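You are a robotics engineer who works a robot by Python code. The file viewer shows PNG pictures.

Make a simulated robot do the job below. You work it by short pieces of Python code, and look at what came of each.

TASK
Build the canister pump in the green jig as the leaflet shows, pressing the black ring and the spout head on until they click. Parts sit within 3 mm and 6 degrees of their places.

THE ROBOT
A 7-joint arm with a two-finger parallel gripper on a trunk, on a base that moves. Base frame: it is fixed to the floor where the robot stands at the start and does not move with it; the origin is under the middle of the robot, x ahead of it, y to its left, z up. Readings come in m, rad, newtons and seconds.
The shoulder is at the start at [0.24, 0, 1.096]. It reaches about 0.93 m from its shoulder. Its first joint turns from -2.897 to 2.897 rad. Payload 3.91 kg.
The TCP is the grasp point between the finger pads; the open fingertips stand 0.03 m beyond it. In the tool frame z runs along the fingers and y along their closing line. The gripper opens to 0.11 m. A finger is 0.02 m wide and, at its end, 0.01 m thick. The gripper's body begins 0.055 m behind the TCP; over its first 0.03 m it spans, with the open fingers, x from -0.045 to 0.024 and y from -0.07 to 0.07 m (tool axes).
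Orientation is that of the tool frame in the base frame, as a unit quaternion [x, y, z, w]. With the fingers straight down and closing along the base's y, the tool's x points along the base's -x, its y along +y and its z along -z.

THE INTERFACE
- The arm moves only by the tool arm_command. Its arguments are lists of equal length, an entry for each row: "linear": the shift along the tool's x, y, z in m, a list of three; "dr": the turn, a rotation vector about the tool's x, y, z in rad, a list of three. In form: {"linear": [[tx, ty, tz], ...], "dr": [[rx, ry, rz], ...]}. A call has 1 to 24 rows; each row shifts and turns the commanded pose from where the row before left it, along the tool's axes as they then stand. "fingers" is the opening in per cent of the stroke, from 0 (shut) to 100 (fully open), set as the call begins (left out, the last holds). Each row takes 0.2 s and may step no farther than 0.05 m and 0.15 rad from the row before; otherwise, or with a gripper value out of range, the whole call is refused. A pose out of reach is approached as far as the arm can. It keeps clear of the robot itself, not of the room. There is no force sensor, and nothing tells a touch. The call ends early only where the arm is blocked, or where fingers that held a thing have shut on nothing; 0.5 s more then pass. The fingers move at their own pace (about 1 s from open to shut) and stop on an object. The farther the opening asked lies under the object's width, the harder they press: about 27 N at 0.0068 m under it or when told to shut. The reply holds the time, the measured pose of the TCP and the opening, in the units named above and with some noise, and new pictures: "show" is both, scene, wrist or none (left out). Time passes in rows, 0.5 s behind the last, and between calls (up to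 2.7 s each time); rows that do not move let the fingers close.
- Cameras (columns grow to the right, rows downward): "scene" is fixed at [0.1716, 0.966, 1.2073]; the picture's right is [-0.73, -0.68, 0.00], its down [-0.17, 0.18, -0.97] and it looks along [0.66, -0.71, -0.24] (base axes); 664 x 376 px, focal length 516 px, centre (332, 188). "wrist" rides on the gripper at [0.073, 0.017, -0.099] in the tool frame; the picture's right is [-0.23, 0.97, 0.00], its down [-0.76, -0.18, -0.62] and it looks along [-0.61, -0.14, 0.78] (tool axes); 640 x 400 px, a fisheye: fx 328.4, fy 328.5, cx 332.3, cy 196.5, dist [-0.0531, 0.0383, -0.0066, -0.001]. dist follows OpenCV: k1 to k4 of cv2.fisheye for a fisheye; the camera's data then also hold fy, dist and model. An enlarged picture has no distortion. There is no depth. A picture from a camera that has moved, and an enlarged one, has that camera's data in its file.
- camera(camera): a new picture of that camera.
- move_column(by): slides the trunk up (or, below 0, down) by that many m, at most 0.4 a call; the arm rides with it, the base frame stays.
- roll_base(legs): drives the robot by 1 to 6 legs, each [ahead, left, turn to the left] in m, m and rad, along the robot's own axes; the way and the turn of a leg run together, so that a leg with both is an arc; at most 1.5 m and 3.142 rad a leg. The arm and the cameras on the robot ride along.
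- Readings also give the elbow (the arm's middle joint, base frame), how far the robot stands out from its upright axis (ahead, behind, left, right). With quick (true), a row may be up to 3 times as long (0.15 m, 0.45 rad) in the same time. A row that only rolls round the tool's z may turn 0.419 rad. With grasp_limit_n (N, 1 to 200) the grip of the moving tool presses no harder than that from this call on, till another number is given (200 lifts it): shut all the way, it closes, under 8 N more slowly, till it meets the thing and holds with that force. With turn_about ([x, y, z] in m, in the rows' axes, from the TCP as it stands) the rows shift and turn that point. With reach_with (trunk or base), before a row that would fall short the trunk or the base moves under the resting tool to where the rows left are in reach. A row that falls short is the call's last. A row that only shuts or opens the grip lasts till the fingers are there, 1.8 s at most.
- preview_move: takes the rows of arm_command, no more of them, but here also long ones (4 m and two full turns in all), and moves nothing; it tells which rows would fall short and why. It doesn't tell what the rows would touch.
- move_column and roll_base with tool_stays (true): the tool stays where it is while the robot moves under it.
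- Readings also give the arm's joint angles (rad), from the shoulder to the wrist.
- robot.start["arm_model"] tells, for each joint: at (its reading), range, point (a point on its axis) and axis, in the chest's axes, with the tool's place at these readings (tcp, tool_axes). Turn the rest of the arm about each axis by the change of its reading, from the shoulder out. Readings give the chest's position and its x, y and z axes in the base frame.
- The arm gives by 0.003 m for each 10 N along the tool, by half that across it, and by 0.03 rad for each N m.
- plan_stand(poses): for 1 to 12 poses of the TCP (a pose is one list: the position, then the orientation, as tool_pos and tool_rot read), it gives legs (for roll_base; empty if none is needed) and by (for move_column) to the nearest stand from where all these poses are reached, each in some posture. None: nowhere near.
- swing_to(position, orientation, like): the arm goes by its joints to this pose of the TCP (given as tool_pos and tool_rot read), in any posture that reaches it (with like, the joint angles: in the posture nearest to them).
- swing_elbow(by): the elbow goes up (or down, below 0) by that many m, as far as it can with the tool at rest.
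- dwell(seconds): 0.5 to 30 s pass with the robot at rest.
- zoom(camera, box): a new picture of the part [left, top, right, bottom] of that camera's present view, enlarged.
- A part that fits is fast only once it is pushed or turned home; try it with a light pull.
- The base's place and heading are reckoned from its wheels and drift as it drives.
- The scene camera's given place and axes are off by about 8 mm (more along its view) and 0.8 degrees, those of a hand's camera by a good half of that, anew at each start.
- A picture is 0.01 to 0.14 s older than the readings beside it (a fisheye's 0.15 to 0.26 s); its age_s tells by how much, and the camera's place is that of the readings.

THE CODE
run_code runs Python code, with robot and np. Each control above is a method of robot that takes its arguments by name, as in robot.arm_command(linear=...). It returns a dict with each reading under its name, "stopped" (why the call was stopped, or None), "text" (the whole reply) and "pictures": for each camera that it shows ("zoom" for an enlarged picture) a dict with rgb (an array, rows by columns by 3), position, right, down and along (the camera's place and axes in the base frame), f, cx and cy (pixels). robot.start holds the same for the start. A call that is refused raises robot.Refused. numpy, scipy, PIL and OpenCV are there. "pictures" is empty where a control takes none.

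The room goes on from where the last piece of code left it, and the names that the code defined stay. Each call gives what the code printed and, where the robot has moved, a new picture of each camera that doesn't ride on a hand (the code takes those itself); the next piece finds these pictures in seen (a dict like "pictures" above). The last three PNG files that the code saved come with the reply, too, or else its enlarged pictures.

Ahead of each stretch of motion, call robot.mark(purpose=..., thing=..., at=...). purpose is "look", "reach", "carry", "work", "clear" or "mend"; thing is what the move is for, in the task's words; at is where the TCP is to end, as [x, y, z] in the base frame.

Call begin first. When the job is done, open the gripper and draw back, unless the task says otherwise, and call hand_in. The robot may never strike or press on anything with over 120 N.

Request:
begin()

```text
The code runs in /workdir/runs/start0.
time: 0.0
tool_pos: [0.4786, 0.0565, 1.1086]
tool_rot: [0.0, 1.0, 0.0, 0.0]
gripper_width: 0.1098
joint angles: [1.056, 1.82, -0.878, 2.395, -0.874, 1.812, -1.625]
elbow: [0.431, -0.2858, 1.2052]
trunk travel left (down, up): [-0.611, 0.072]
robot x, y, heading: [-0.0001, -0.0007, -0.002]
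stands out: [0.529, 0.34, 0.34, 0.353]
chest position: [0.1384, -0.0003, 1.0955]
chest axes: [[1.0, 0.0, 0.0], [0.0, 1.0, 0.0], [0.0, 0.0, 1.0]]
at 0 s; pictures: scene
```

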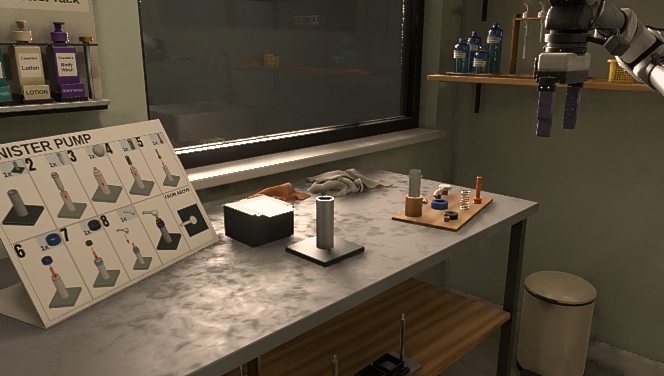

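```python
from PIL import Image
import cv2
print(robot.start.keys())
print(robot.start['text'])
print(robot.start['arm_model'])
for k,v in robot.start['pictures'].items():
    print(k,{a:b for a,b in v.items() if a!='rgb'})
def sv(r,name,key=None):
    p=r['pictures']
    key=key or list(p.keys())[0]
    Image.fromarray(np.asarray(p[key]['rgb']).astype(np.uint8)).save(name)
    return p[key]
z1=sv(robot.zoom(camera='scene',box=[0,110,230,335]),'z1.png')
z2=sv(robot.zoom(camera='scene',box=[385,160,500,240]),'z2.png')
z3=sv(robot.camera(camera='wrist'),'z3.png')
print({a:b for a,b in z1.items() if a!='rgb'},z1['rgb'].shape)
print({a:b for a,b in z3.items() if a!='rgb'},z3['rgb'].shape)
```

```text
dict_keys(['stopped', 'text', 'time', 'tool_pos', 'tool_rot', 'gripper_width', 'joint angles', 'elbow', 'trunk travel left (down, up)', 'robot x, y, heading', 'stands out', 'chest position', 'chest axes', 'pictures', 'arm_model'])
time: 0.0
tool_pos: [0.4786, 0.0565, 1.1086]
tool_rot: [0.0, 1.0, 0.0, 0.0]
gripper_width: 0.1098
joint angles: [1.056, 1.82, -0.878, 2.395, -0.874, 1.812, -1.625]
elbow: [0.431, -0.2858, 1.2052]
trunk travel left (down, up): [-0.611, 0.072]
robot x, y, heading: [-0.0001, -0.0007, -0.002]
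stands out: [0.529, 0.34, 0.34, 0.353]
chest position: [0.1384, -0.0003, 1.0955]
chest axes: [[1.0, 0.0, 0.0], [0.0, 1.0, 0.0], [0.0, 0.0, 1.0]]
{'at': [1.05558, 1.82108, -0.87738, 2.39407, -0.87476, 1.81252, -1.6242], 'range': [[-2.86234, 2.86234], [-1.15192, 2.16421], [-2.56563, 2.56563], [0.03491, 2.56563], [-2.86234, 2.86234], [-2.00713, 2.00713], [-3.00197, 3.00197]], 'point': [[0.1, 0.0, 0.1], [0.1, 0.0, 0.0], [0.1516, -0.0911, 0.0267], [0.2927, -0.2853, 0.111], [0.3254, -0.1804, 0.1605], [0.3381, 0.0569, 0.2191], [0.3381, 0.0569, 0.1491]], 'axis': [[0.0, 0.0, -1.0], [-0.8702, -0.4927, 0.0], [0.4774, -0.8431, 0.2477], [-0.65, -0.1492, 0.7451], [0.0519, 0.9695, 0.2394], [-0.9986, 0.0534, 0.0], [0.0, 0.0001, -1.0]], 'slides': [False, False, False, False, False, False, False], 'tcp': [0.3381, 0.0569, 0.0141], 'tool_axes': [[-1.0, 0.0, 0.0], [0.0, 1.0, 0.0001], [0.0, 0.0001, -1.0]]}
scene {'position': array([0.1716, 0.966 , 1.2073]), 'right': array([-0.7318, -0.6815,  0.    ]), 'down': array([-0.167 ,  0.1793, -0.9695]), 'along': array([ 0.6607, -0.7095, -0.245 ]), 'f': 516.5, 'cx': 332.0, 'cy': 188.0, 'age_s': 0.123}
wrist {'position': array([0.4043, 0.0734, 1.2091]), 'right': array([ 0.2287,  0.9735, -0.    ]), 'down': array([ 0.7617, -0.1789,  0.6228]), 'along': array([ 0.6062, -0.1425, -0.7825]), 'f': 328.4, 'cx': 332.3, 'cy': 196.5, 'fy': 328.5, 'dist': array([-0.0531,  0.0383, -0.0066, -0.001 ]), 'model': 'fisheye', 'age_s': 0.214}
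{'position': array([0.1716, 0.966 , 1.2073]), 'right': array([-0.7318, -0.6815,  0.    ]), 'down': array([-0.167 ,  0.1793, -0.9695]), 'along': array([ 0.6607, -0.7095, -0.245 ]), 'f': 863.2, 'cx': 554.8, 'cy': 130.3, 'age_s': 0.123} (376, 664, 3)
{'position': array([0.4043, 0.0734, 1.2091]), 'right': array([ 0.2287,  0.9735, -0.    ]), 'down': array([ 0.7617, -0.1789,  0.6228]), 'along': array([ 0.6062, -0.1425, -0.7825]), 'f': 328.4, 'cx': 332.3, 'cy': 196.5, 'fy': 328.5, 'dist': array([-0.0531,  0.0383, -0.0066, -0.001 ]), 'model': 'fisheye', 'age_s': 0.214} (400, 640, 3)
at 0 s; pictures: z1.png, z2.png, z3.png
```

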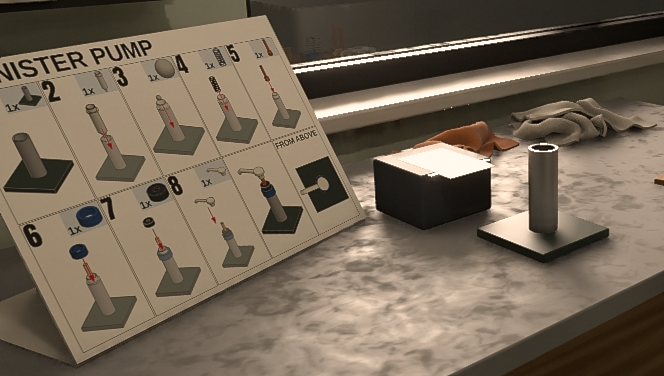

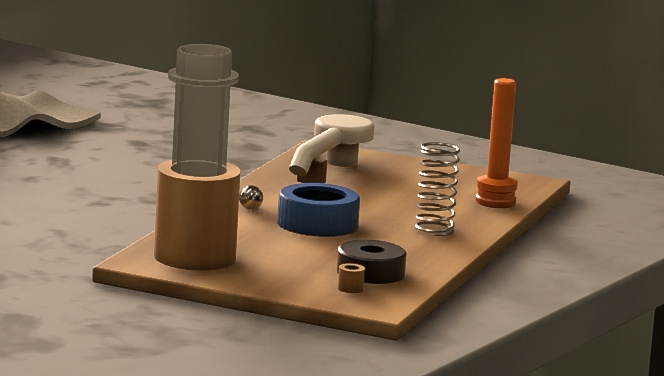

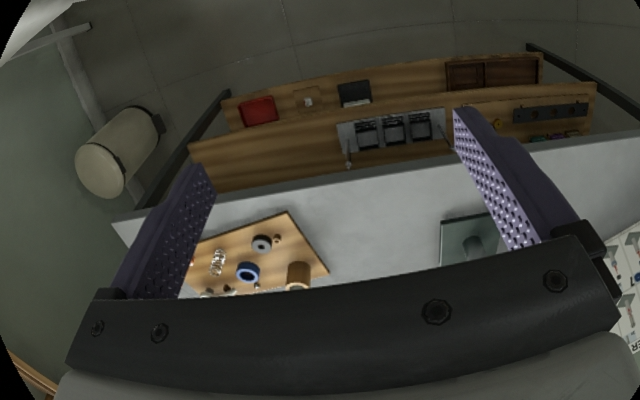

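```python
def zm(box,name,cam='scene',up=1):
    r=robot.zoom(camera=cam,box=box)
    p=list(r['pictures'].values())[0]
    im=Image.fromarray(np.asarray(p['rgb']).astype(np.uint8))
    if up!=1: im=im.resize((int(im.width*up),int(im.height*up)),Image.LANCZOS)
    im.save(name)
    return p
a=zm([0,145,110,235],'z1.png',up=2)
a=zm([85,125,195,215],'z2.png',up=2)
a=zm([10,215,140,325],'z3.png',up=2)
```

```text
at 0 s; pictures: z1.png, z2.png, z3.png
```

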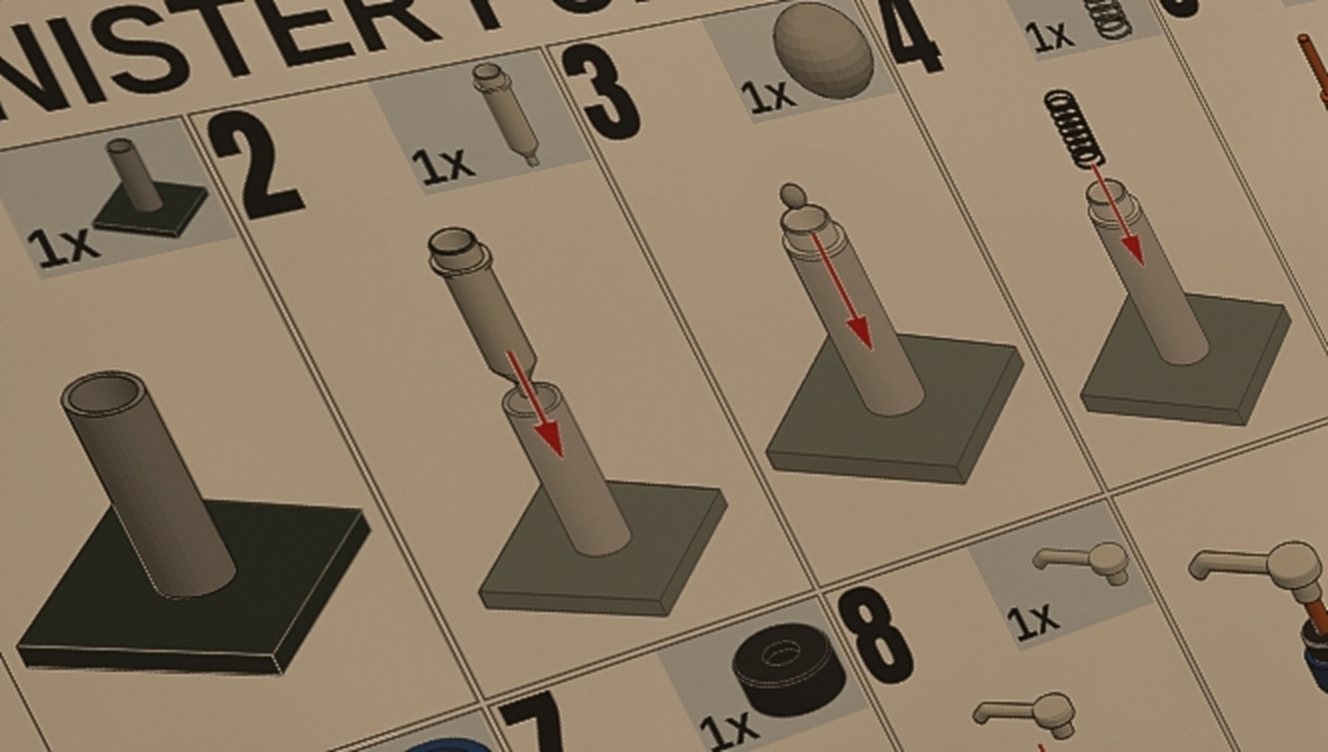

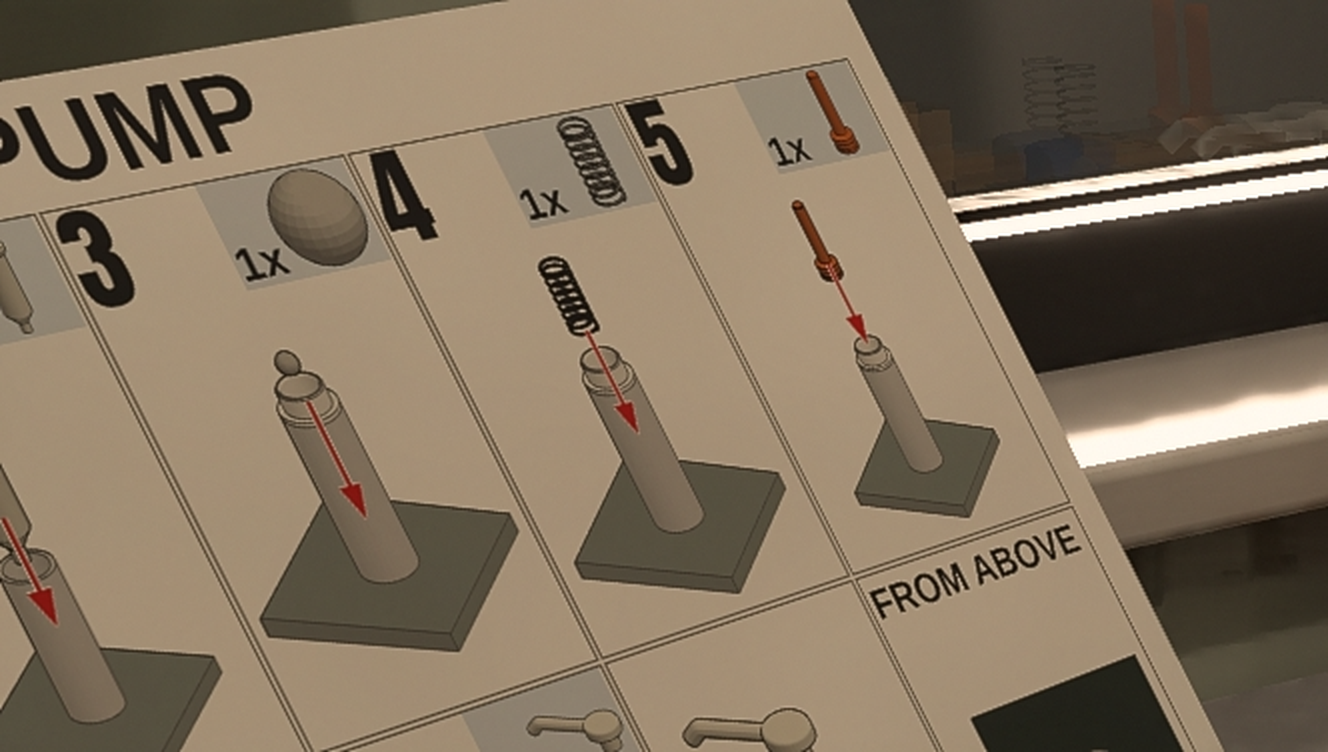

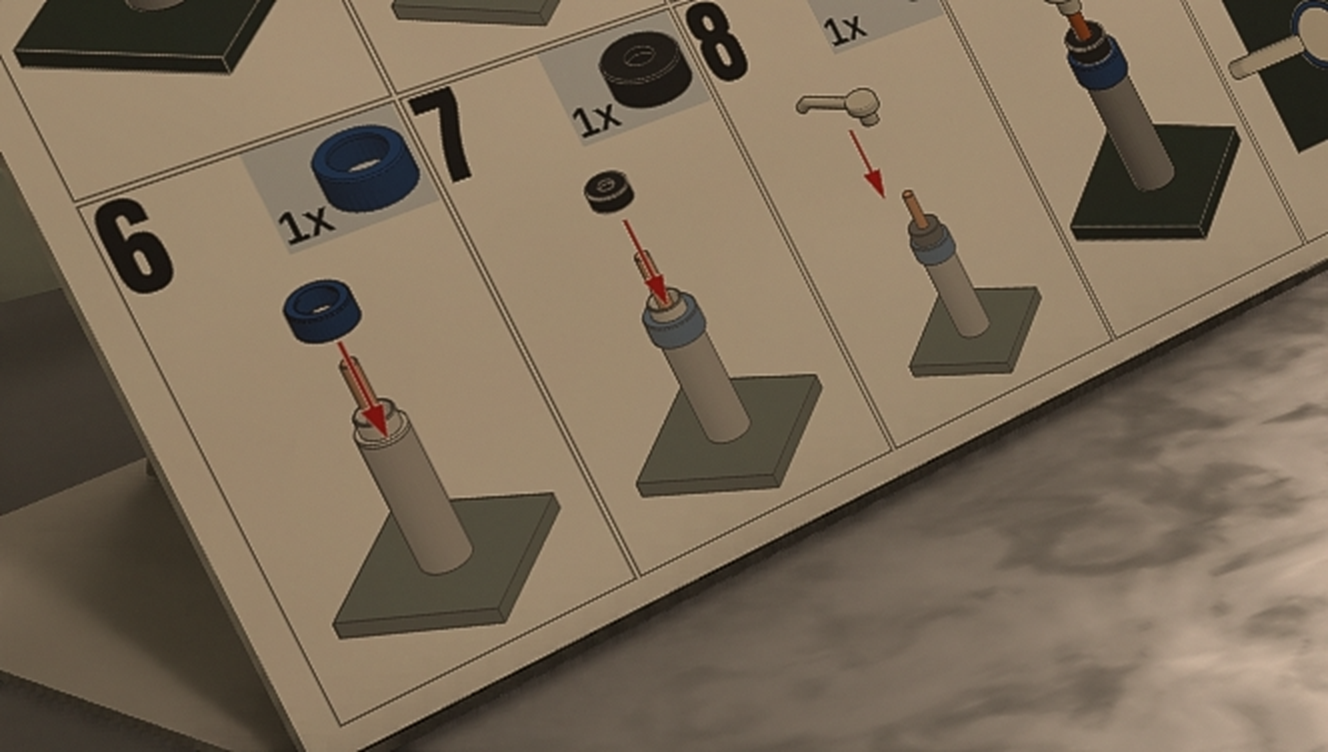

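```python
a=zm([105,195,175,285],'z4.png',up=2)
a=zm([150,185,220,265],'z5.png',up=2)
a=zm([280,190,370,272],'z6.png',up=2)
```

```text
at 0 s; pictures: z4.png, z5.png, z6.png
```

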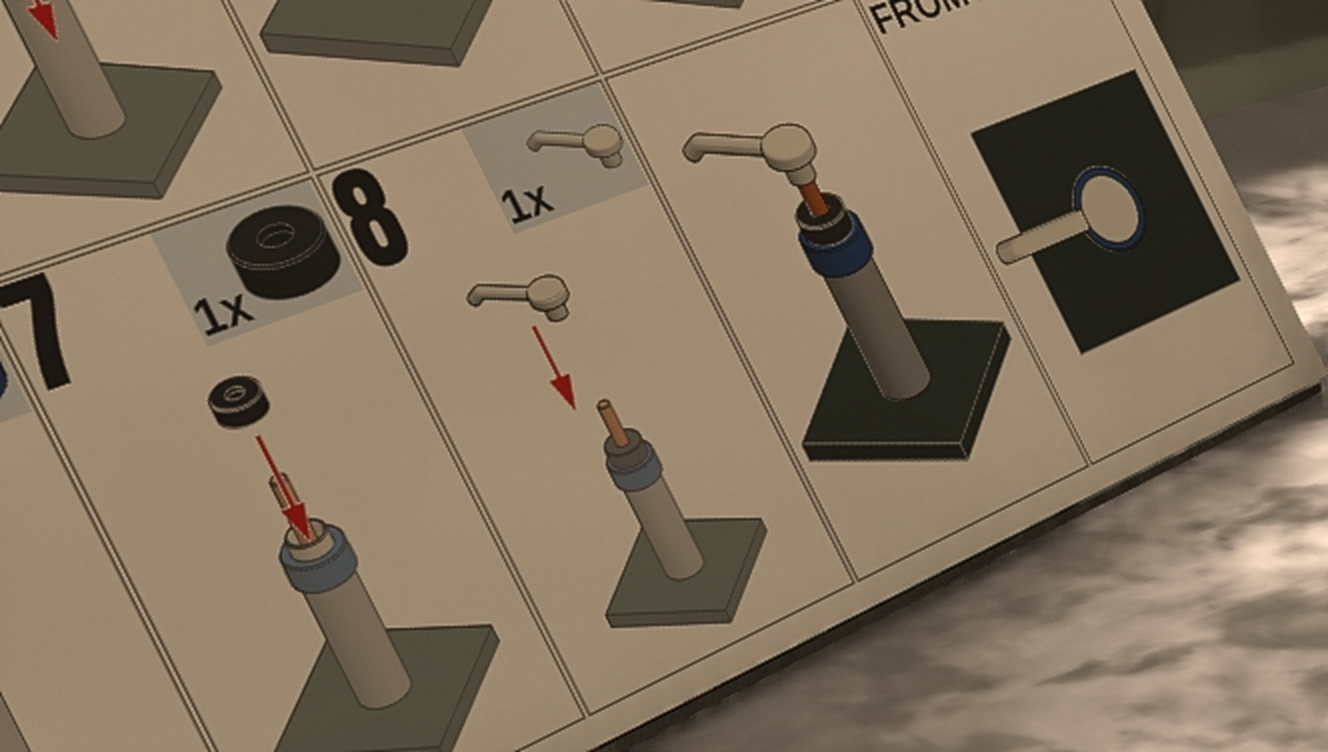

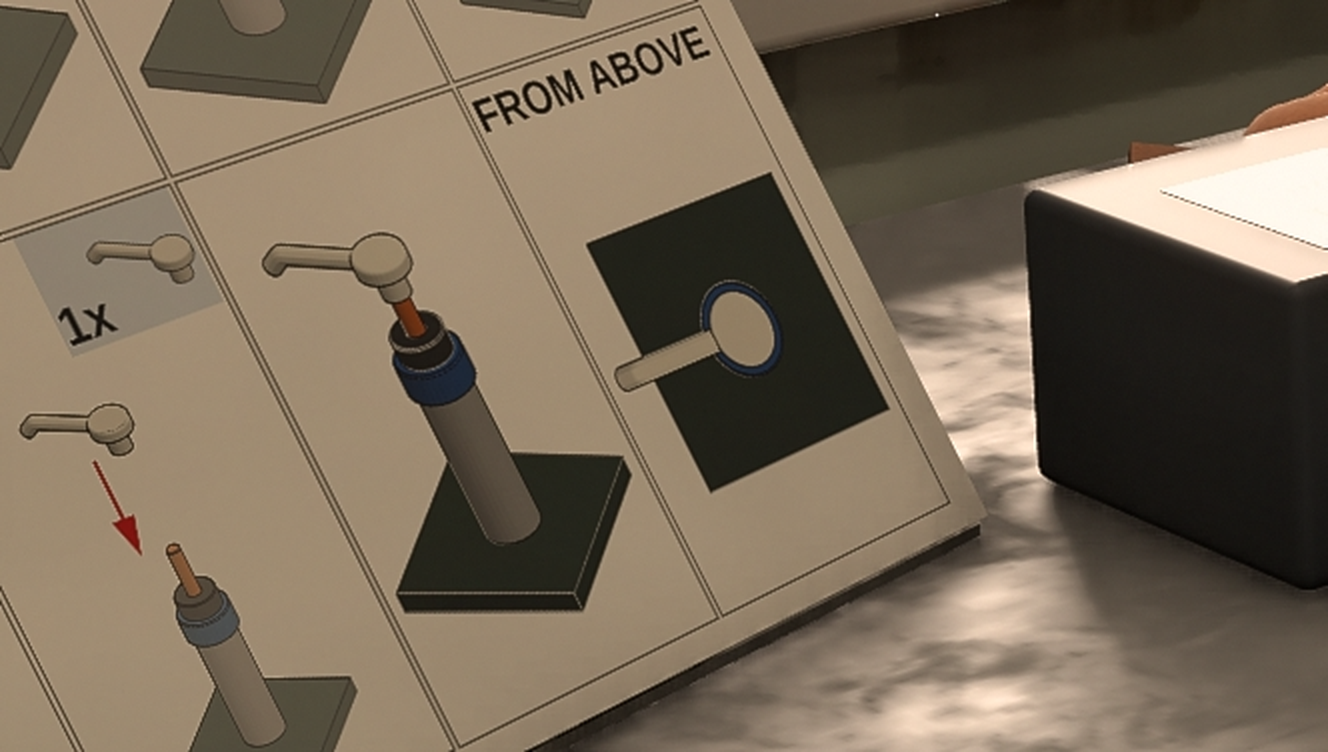

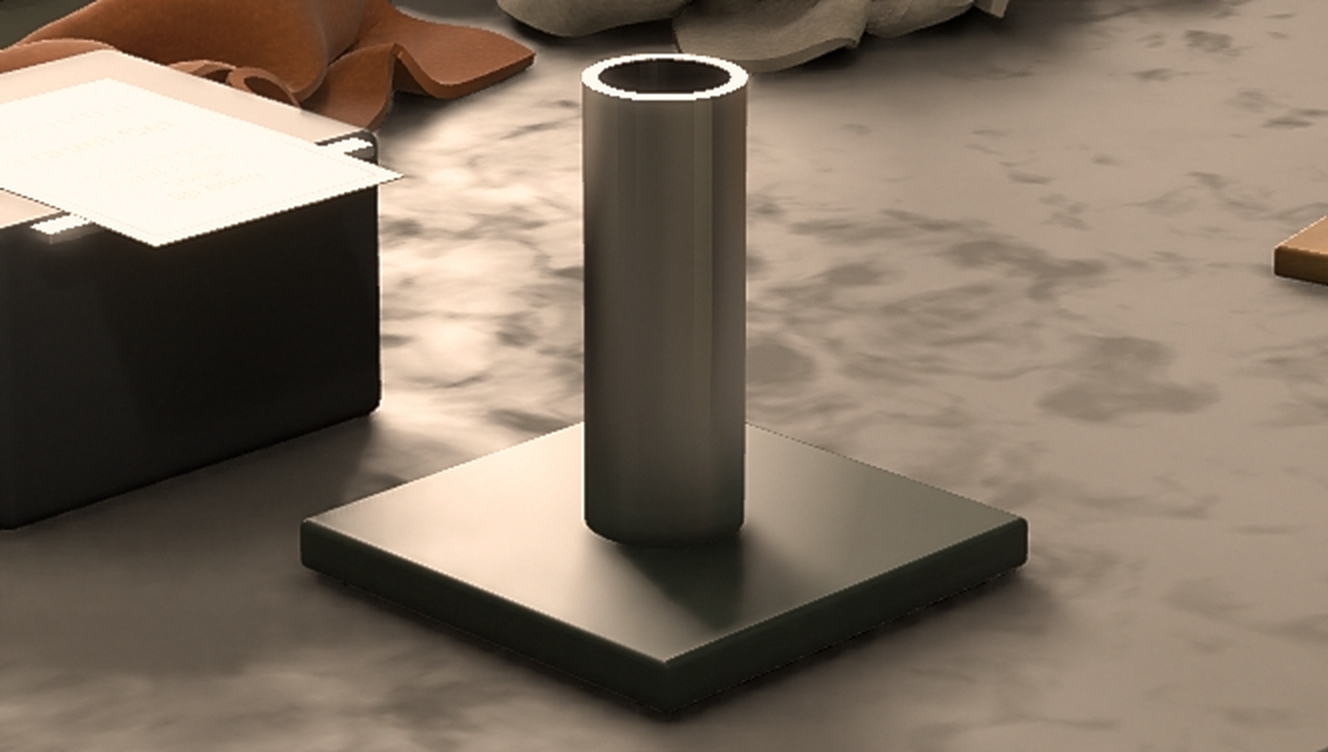

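```python
a=zm([225,185,300,227],'z4.png',up=2)
zs=zm([390,165,500,227],'z5.png',up=2)
zw=zm([180,200,340,300],'z6.png',cam='wrist',up=2)
print({a:b for a,b in zw.items() if a!='rgb'},zw['rgb'].shape)
print({a:b for a,b in zs.items() if a!='rgb'},zs['rgb'].shape)
```

```text
{'position': array([0.4043, 0.0734, 1.2091]), 'right': array([ 0.2287,  0.9735, -0.    ]), 'down': array([ 0.7617, -0.1789,  0.6228]), 'along': array([ 0.6062, -0.1425, -0.7825]), 'f': 1158.1, 'cx': 611.4, 'cy': 105.9, 'age_s': 0.214} (640, 640, 3)
{'position': array([0.1716, 0.966 , 1.2073]), 'right': array([-0.7318, -0.6815,  0.    ]), 'down': array([-0.167 ,  0.1793, -0.9695]), 'along': array([ 0.6607, -0.7095, -0.245 ]), 'f': 3117.9, 'cx': -350.1, 'cy': 139.7, 'age_s': 0.123} (376, 664, 3)
at 0 s; pictures: z4.png, z5.png, z6.png
```

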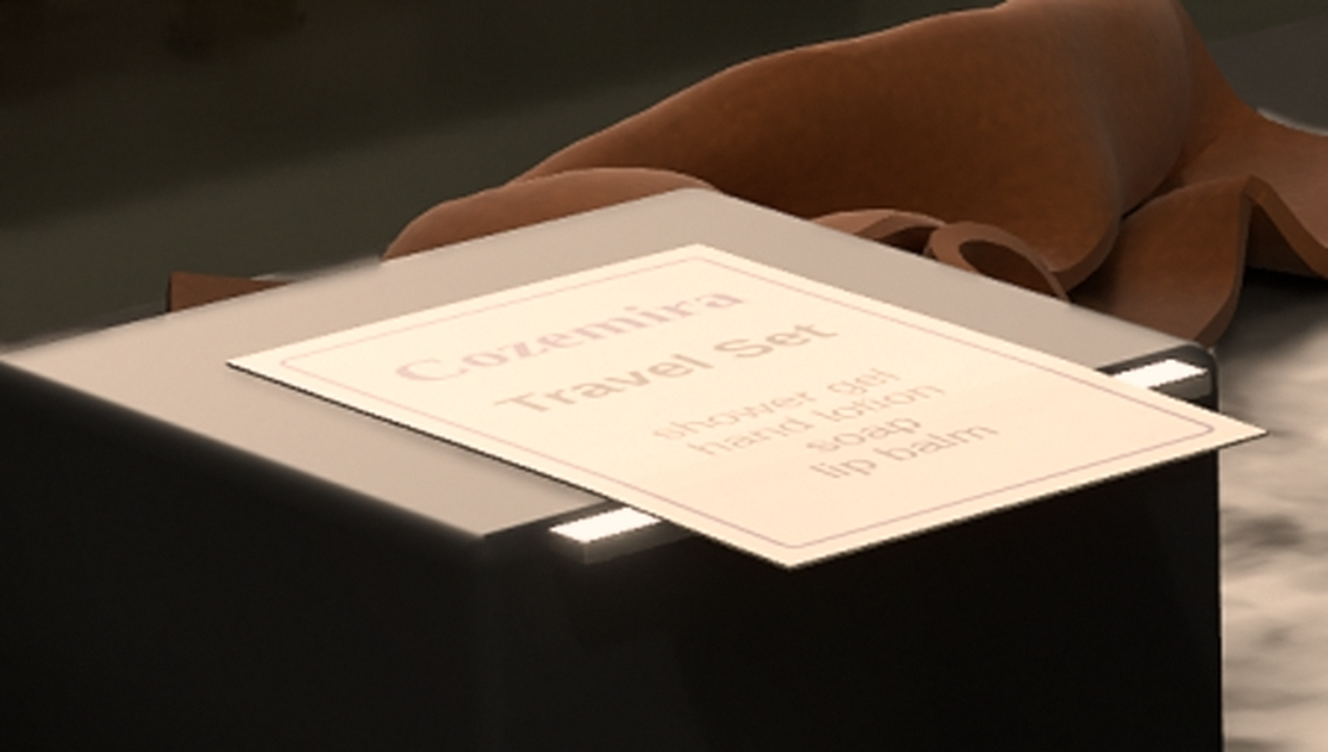

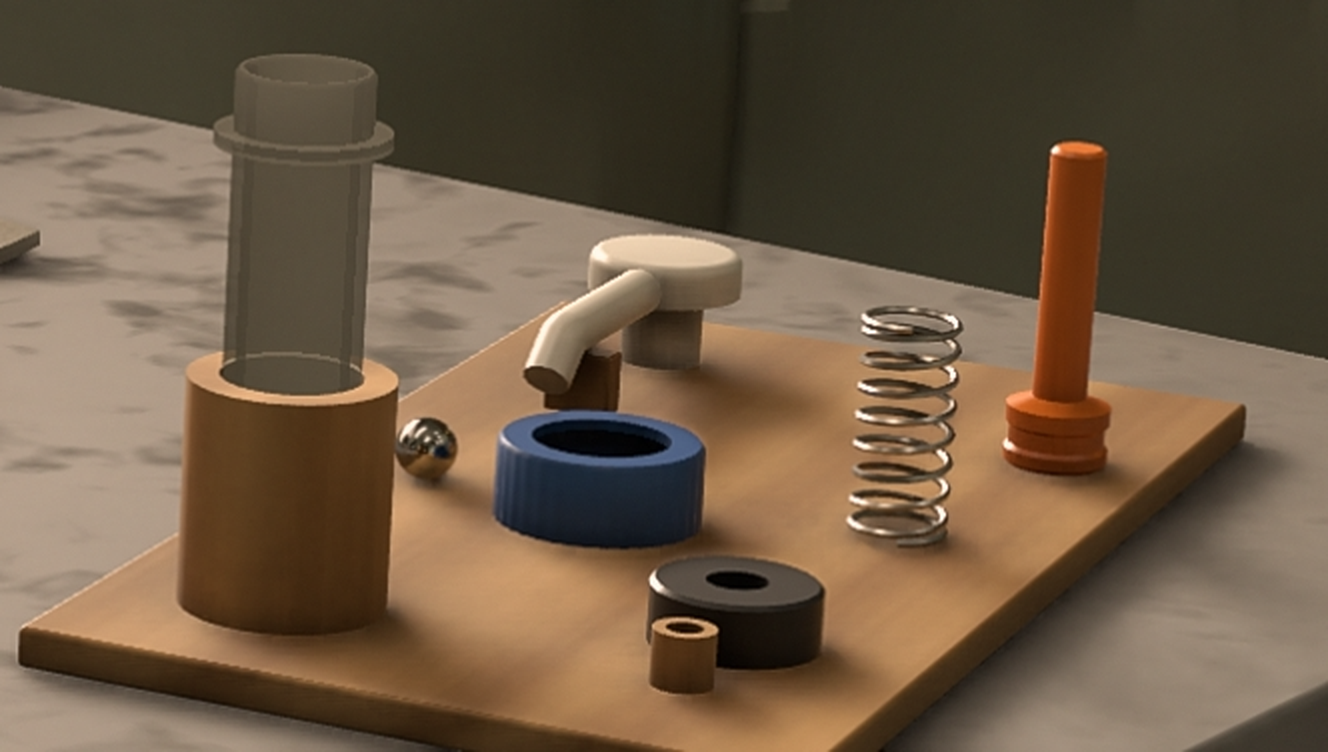

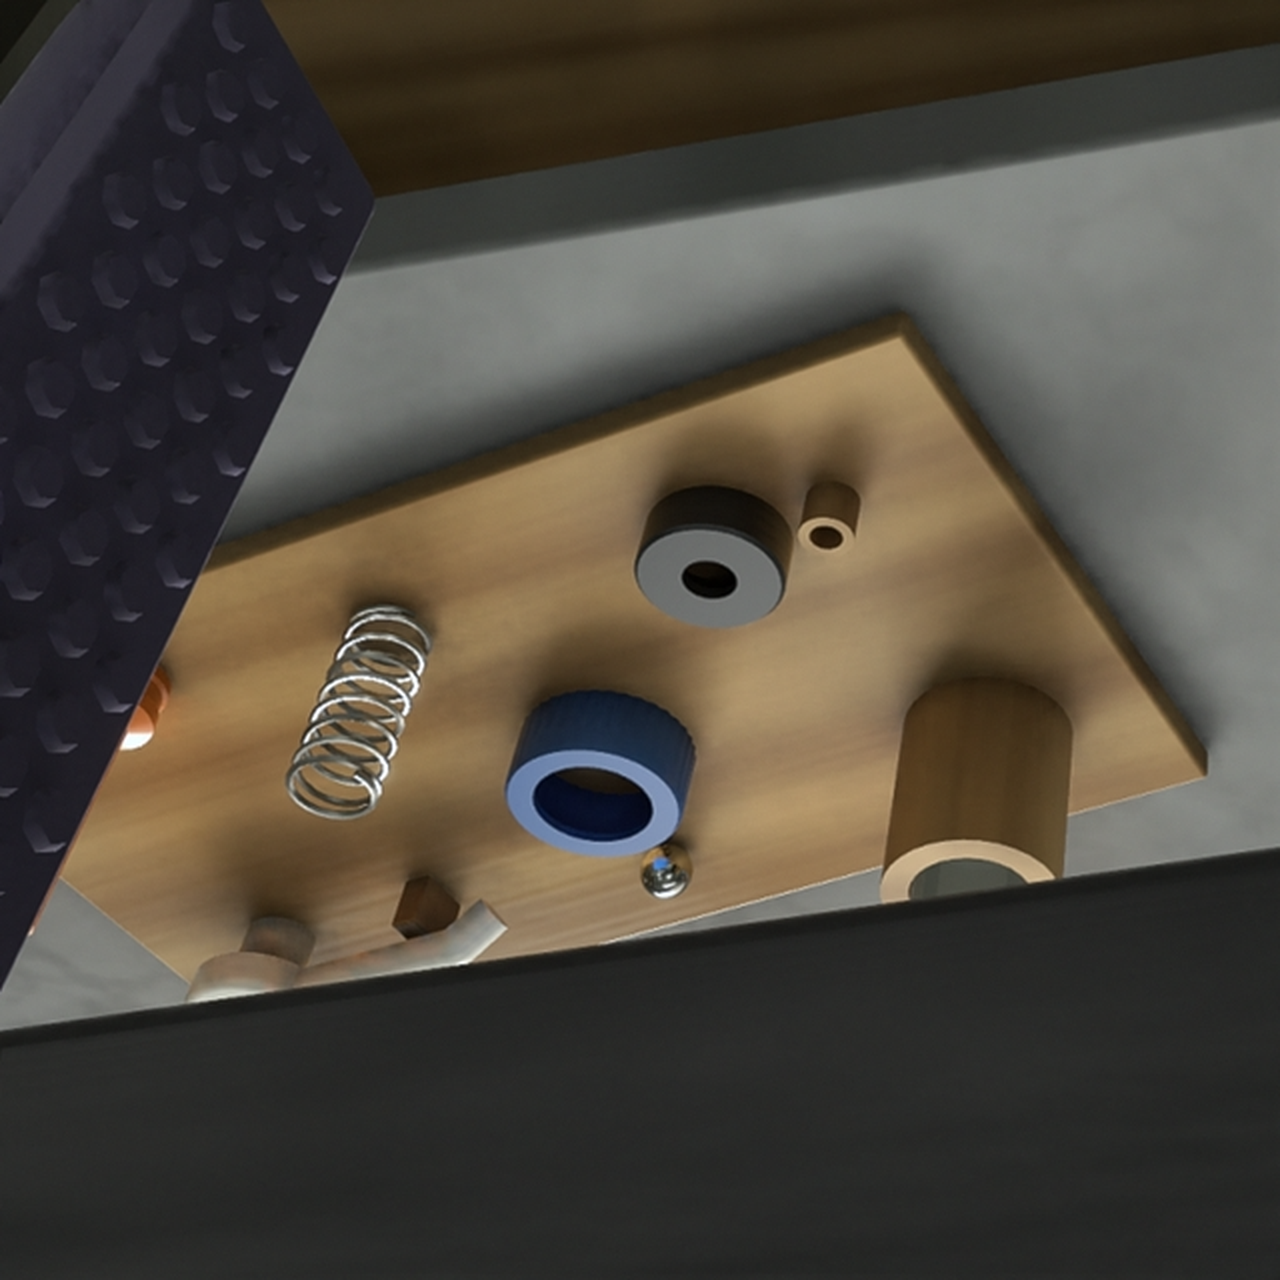

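```python
from scipy.spatial.transform import Rotation as Rot
from scipy.optimize import least_squares
np.set_printoptions(precision=4,suppress=True,linewidth=150)
def ray(p,u,v):
    d=np.array(p['along'])+np.array(p['right'])*(u-p['cx'])/p['f']+np.array(p['down'])*(v-p['cy'])/p['f']
    return np.array(p['position']),d/np.linalg.norm(d)
def tri(rs):
    A=np.zeros((3,3));b=np.zeros(3)
    for o,d in rs:
        M=np.eye(3)-np.outer(d,d);A+=M;b+=M@o
    X=np.linalg.solve(A,b)
    return X,[np.linalg.norm(np.cross(X-o,d)) for o,d in rs]
pts={'black':((737,580),(709,579)),'tube':((685,627),(826,536)),'blue':((601,437),(594,803)),'ball':((427,448),(665,870)),'spring':((912,320),(333,787)),'corner':((20,629),(1206,772))}
for k,(s,w) in pts.items():
    print(k,tri([ray(zs,s[0]/2,s[1]/2),ray(zw,w[0]/2,w[1]/2)]))
zj=zm([425,195,515,285],'z4.png',cam='wrist',up=2)
zg=zm([515,60,605,145],'z5.png',up=2)
zf=zm([120,60,560,380],'z6.png',cam='wrist',up=2)
for z in (zj,zg,zf): print({a:b for a,b in z.items() if a!='rgb'},z['rgb'].shape)
```

```text
black (array([ 0.7921, -0.1442,  0.8261]), [np.float64(0.006625511294596176), np.float64(0.00662551129459611)])
tube (array([ 0.7852, -0.1119,  0.8249]), [np.float64(0.006438223242781594), np.float64(0.006438223242781579)])
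blue (array([ 0.8612, -0.2025,  0.8316]), [np.float64(0.006431572265067527), np.float64(0.006431572265067768)])
ball (array([ 0.9067, -0.2032,  0.8203]), [np.float64(0.006057459469806843), np.float64(0.006057459469806682)])
spring (array([ 0.8074, -0.2407,  0.8604]), [np.float64(0.0069665039690088824), np.float64(0.0069665039690089995)])
corner (array([ 0.9058, -0.0474,  0.8139]), [np.float64(0.005199538422371582), np.float64(0.005199538422371486)])
{'position': array([0.4043, 0.0734, 1.2091]), 'right': array([ 0.2287,  0.9735, -0.    ]), 'down': array([ 0.7617, -0.1789,  0.6228]), 'along': array([ 0.6062, -0.1425, -0.7825]), 'f': 1768.5, 'cx': -515.3, 'cy': 44.9, 'age_s': 0.214} (640, 640, 3)
{'position': array([0.1716, 0.966 , 1.2073]), 'right': array([-0.7318, -0.6815,  0.    ]), 'down': array([-0.167 ,  0.1793, -0.9695]), 'along': array([ 0.6607, -0.7095, -0.245 ]), 'f': 2284.9, 'cx': -676.6, 'cy': 566.2, 'age_s': 0.123} (376, 664, 3)
{'position': array([0.4043, 0.0734, 1.2091]), 'right': array([ 0.2287,  0.9735, -0.    ]), 'down': array([ 0.7617, -0.1789,  0.6228]), 'along': array([ 0.6062, -0.1425, -0.7825]), 'f': 336.0, 'cx': 303.1, 'cy': 277.7, 'age_s': 0.214} (640, 640, 3)
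at 0 s; pictures: z4.png, z5.png, z6.png
```

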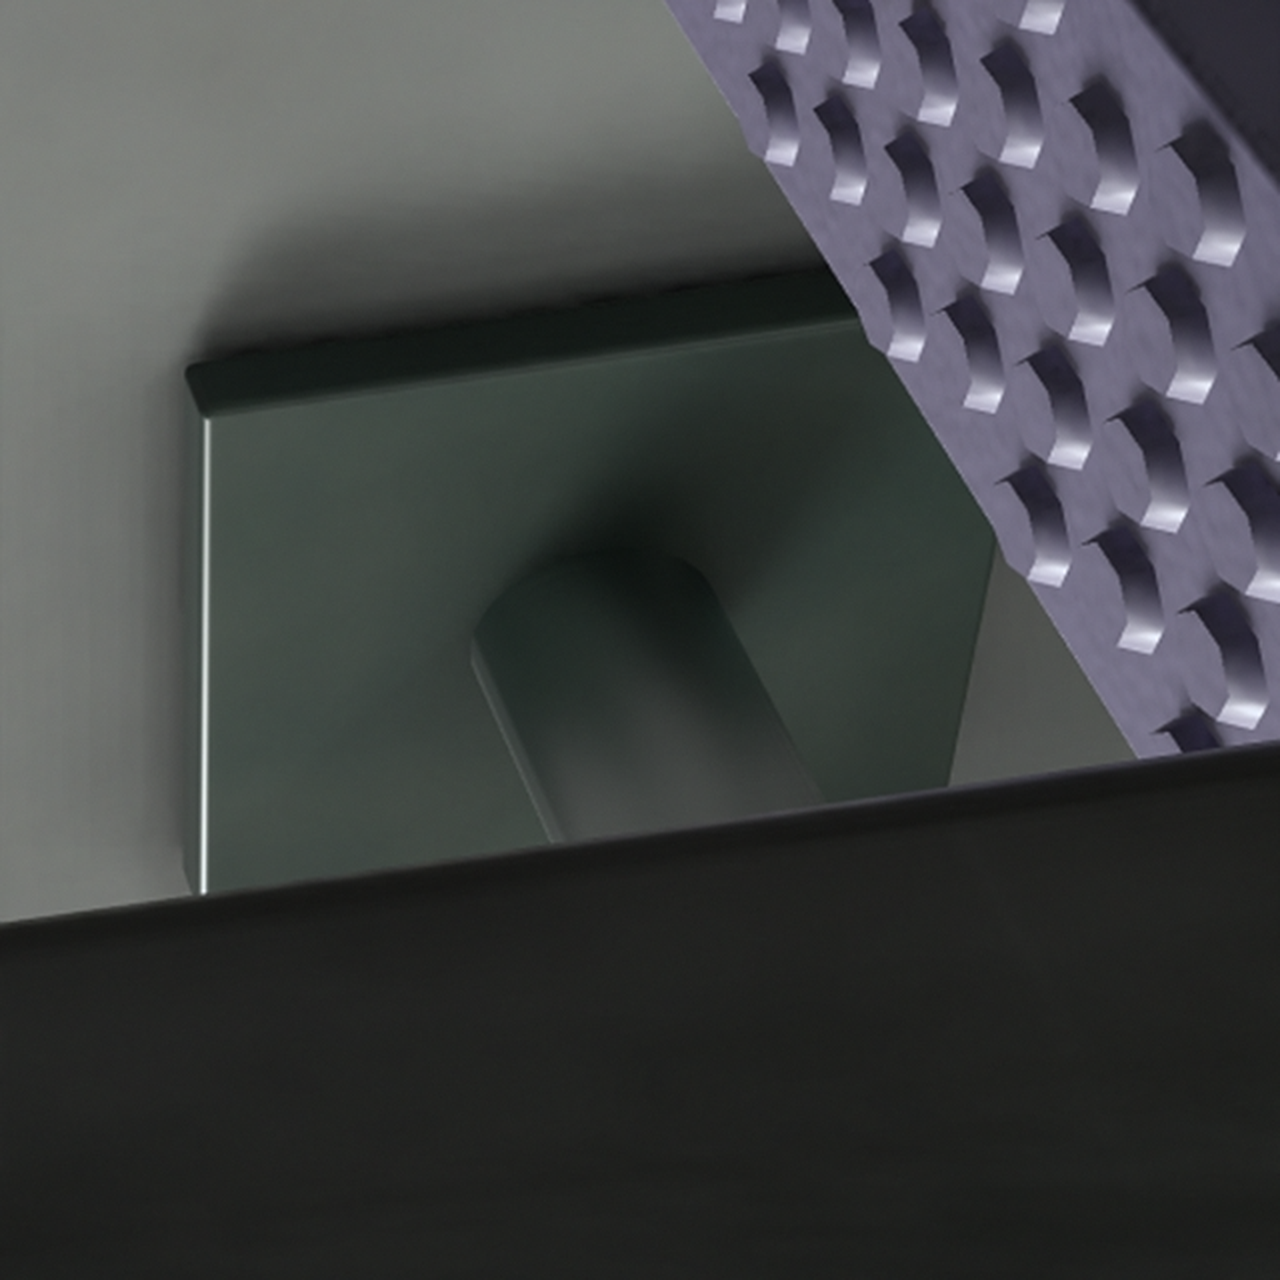

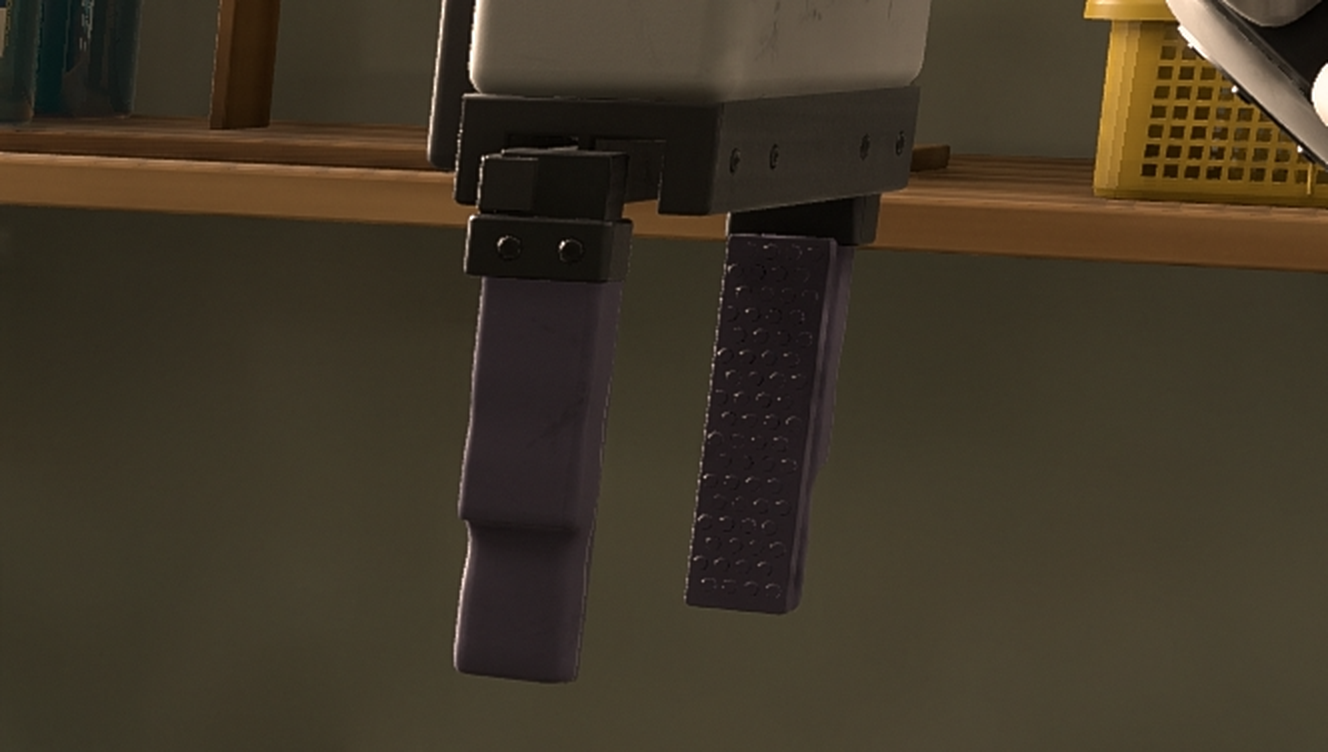

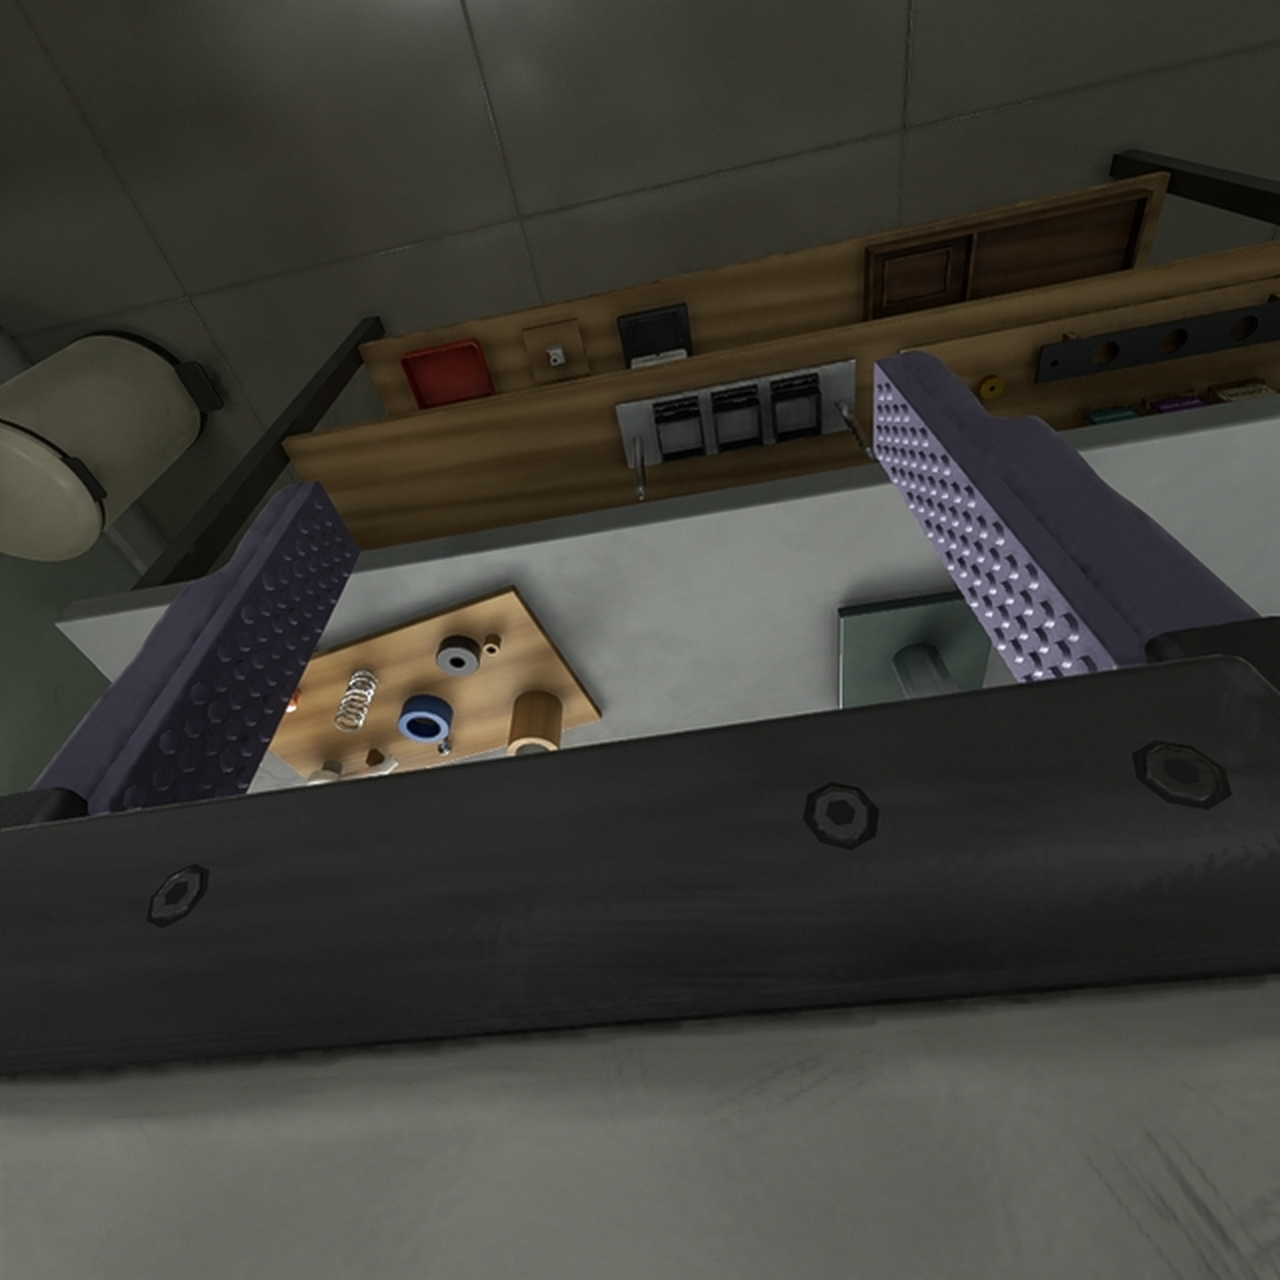

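```python
for i in range(3):
    r=robot.camera(camera='wrist'); print({k:v for k,v in r.items() if k!='pictures'})
zJ=zm([280,190,370,272],'z6.png',up=2)
print({a:b for a,b in zJ.items() if a!='rgb'})
print(tri([ray(zJ,1025/2,518/2),ray(zj,207/2,417/2)]))
def onz(p,u,v,z):
    o,d=ray(p,u,v); return o+d*(z-o[2])/d[2]
for uv in [(1025,518),(667,660),(303,520),(664,520)]:
    print(onz(zJ,uv[0]/2,uv[1]/2,0.815))
print(robot.plan_stand(poses=[[0.83,0.27,1.05,0,1,0,0],[0.83,0.27,0.95,0,1,0,0],[0.9,-0.2,0.845,0,1,0,0],[0.9,-0.33,0.85,0,1,0,0],[0.87,-0.09,1.02,0,1,0,0]]))
print([a for a in dir(robot) if not a.startswith('_')])
```

```text
{'stopped': None, 'text': 'taken', 'taken': ''}
{'stopped': None, 'text': 'taken', 'taken': ''}
{'stopped': None, 'text': 'taken', 'taken': ''}
{'position': array([0.1716, 0.966 , 1.2073]), 'right': array([-0.7318, -0.6815,  0.    ]), 'down': array([-0.167 ,  0.1793, -0.9695]), 'along': array([ 0.6607, -0.7095, -0.245 ]), 'f': 2368.5, 'cx': 364.1, 'cy': -9.2, 'age_s': 0.123}
(array([0.8152, 0.1721, 0.8202]), [np.float64(0.00349510567696428), np.float64(0.003495105676964328)])
[0.8306 0.1567 0.815 ]
[0.8321 0.2761 0.815 ]
[0.9529 0.2724 0.815 ]
[0.8913 0.2151 0.815 ]
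{'stopped': None, 'text': 'legs: [[0.15, -0.075, 0.0]]\nby: 0.0', 'legs': [[0.15, -0.075, 0.0]], 'by': 0.0, 'pictures': {}}
['Refused', 'start']
at 0 s; pictures: scene, z6.png
```

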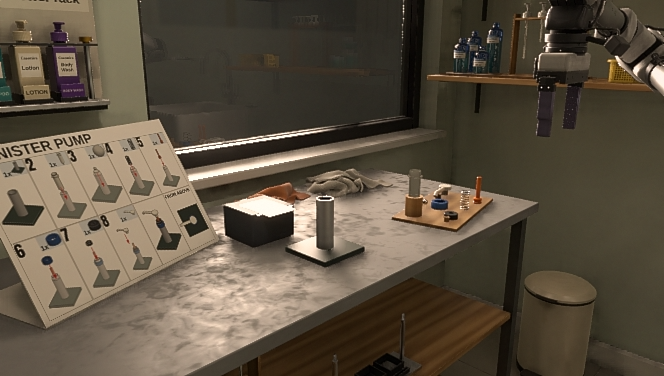

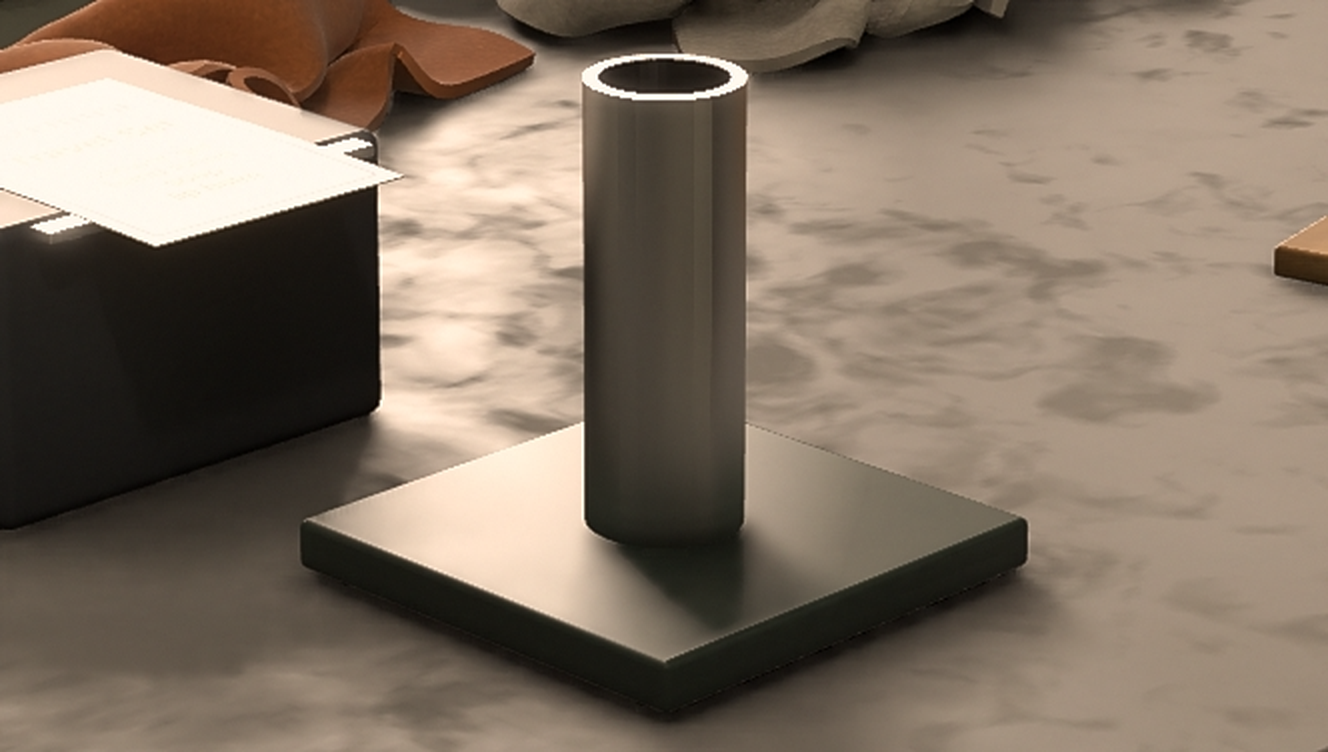

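```python
def Rcam(p):
    M=np.array([p['right'],p['down'],p['along']]).T
    U,S,Vt=np.linalg.svd(M); return U@Vt
R0=Rot.from_quat([0,1,0,0]).as_matrix(); P0=np.array(robot.start['tool_pos'])
w0=robot.start['pictures']['wrist']; s0=robot.start['pictures']['scene']
Rtc=R0.T@Rcam(w0); ttc=np.array([0.073,0.017,-0.099])
print(R0.T@(w0['position']-P0))
def nrm(p,u,v,up=2): # normalised coords from pixel of upscaled picture
    return np.array([(u/up-p['cx'])/p['f'],(v/up-p['cy'])/p['f']])
obs=[(k,nrm(zs,*s),nrm(zw,*w)) for k,(s,w) in pts.items()]+[('jc',nrm(zJ,1025,518),nrm(zj,207,417))]
fw=[((0.01,0.055,0.03),nrm(zf,874,362)),((-0.01,0.055,0.03),nrm(zf,874,455)),((0.01,-0.055,0.03),nrm(zf,321,483)),((-0.01,-0.055,0.03),nrm(zf,360,550))]
fs=[((-0.01,-0.055,0.03),nrm(zg,685,605)),((0.01,-0.055,0.03),nrm(zg,788,614))]
def pr(Rc,tc,X):
    q=(np.asarray(X)-tc)@Rc; return q[...,:2]/q[...,2:]
for X,n in fw: print((pr(Rtc,ttc,X)-n)*672)
for X,n in fs: print((pr(Rcam(s0),s0['position'],P0+R0@X)-n)*4570)
def res(x):
    Rs=Rot.from_rotvec(x[0:3]).as_matrix()@Rcam(s0); ts=s0['position']+x[3:6]
    Rw=Rot.from_rotvec(x[6:9]).as_matrix()@Rtc; tw=ttc+x[9:12]
    r=[x[0:3]/0.01,x[3:6]/0.008,x[6:9]/0.006,x[9:12]/0.004]
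    for i,(k,s,w) in enumerate(obs):
        X=x[12+3*i:15+3*i]
        r+= [(pr(Rs,ts,X)-s)/0.0004,(pr(R0@Rw,P0+R0@tw,X)-w)/0.001]
    for X,n in fw: r.append((pr(Rw,tw,X)-n)/0.004)
    for X,n in fs: r.append((pr(Rs,ts,P0+R0@X)-n)/0.001)
    return np.concatenate(r)
x0=np.concatenate([np.zeros(12)]+[[0.85,-0.1,0.82]]*len(obs))
S=least_squares(res,x0); print(S.cost,S.x[:12]); print(S.x[12:].reshape(-1,3))
x=S.x; Rs=Rot.from_rotvec(x[0:3]).as_matrix()@Rcam(s0); ts=s0['position']+x[3:6]
Rw=Rot.from_rotvec(x[6:9]).as_matrix()@Rtc; tw=ttc+x[9:12]
def sz(n,z):
    d=Rs@np.array([n[0],n[1],1]); return ts+d*(z-ts[2])/d[2]
print('table edge',sz(nrm(s0,538,203,1),0.80),sz(nrm(s0,200,368,1),0.80))
print('head',sz(nrm(zs,662,357),0.81),'piston',sz(nrm(zs,1055,457),0.81),'holder',sz(nrm(zs,283,603),0.81),'jig',sz(nrm(zJ,664,519),0.812))
```

```text
[ 0.0743  0.0169 -0.1005]
[-9.4403 -3.3315]
[-9.8422 -9.7791]
[ 34.737  -15.1571]
[ 33.5717 -12.1985]
[62.3304 28.1299]
[63.0945 28.6295]
9.488884747299542 [ 0.005   0.0037 -0.0092 -0.0022 -0.0012  0.0009  0.0008 -0.0015 -0.0019 -0.0046  0.0018  0.0118]
[[ 0.7749 -0.1324  0.8287]
 [ 0.769  -0.1019  0.8271]
 [ 0.8395 -0.1865  0.8351]
 [ 0.8837 -0.1874  0.8239]
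 [ 0.7859 -0.2213  0.8642]
 [ 0.8874 -0.0404  0.8155]
 [ 0.8045  0.1703  0.8188]]
table edge [ 0.6867 -0.4644  0.8   ] [0.7129 0.6336 0.8   ]
head [ 0.9108 -0.3356  0.81  ] piston [ 0.7991 -0.3195  0.81  ] holder [ 0.8674 -0.1071  0.81  ] jig [0.8768 0.2135 0.812 ]
at 0 s; pictures: none, as the robot has not moved
```

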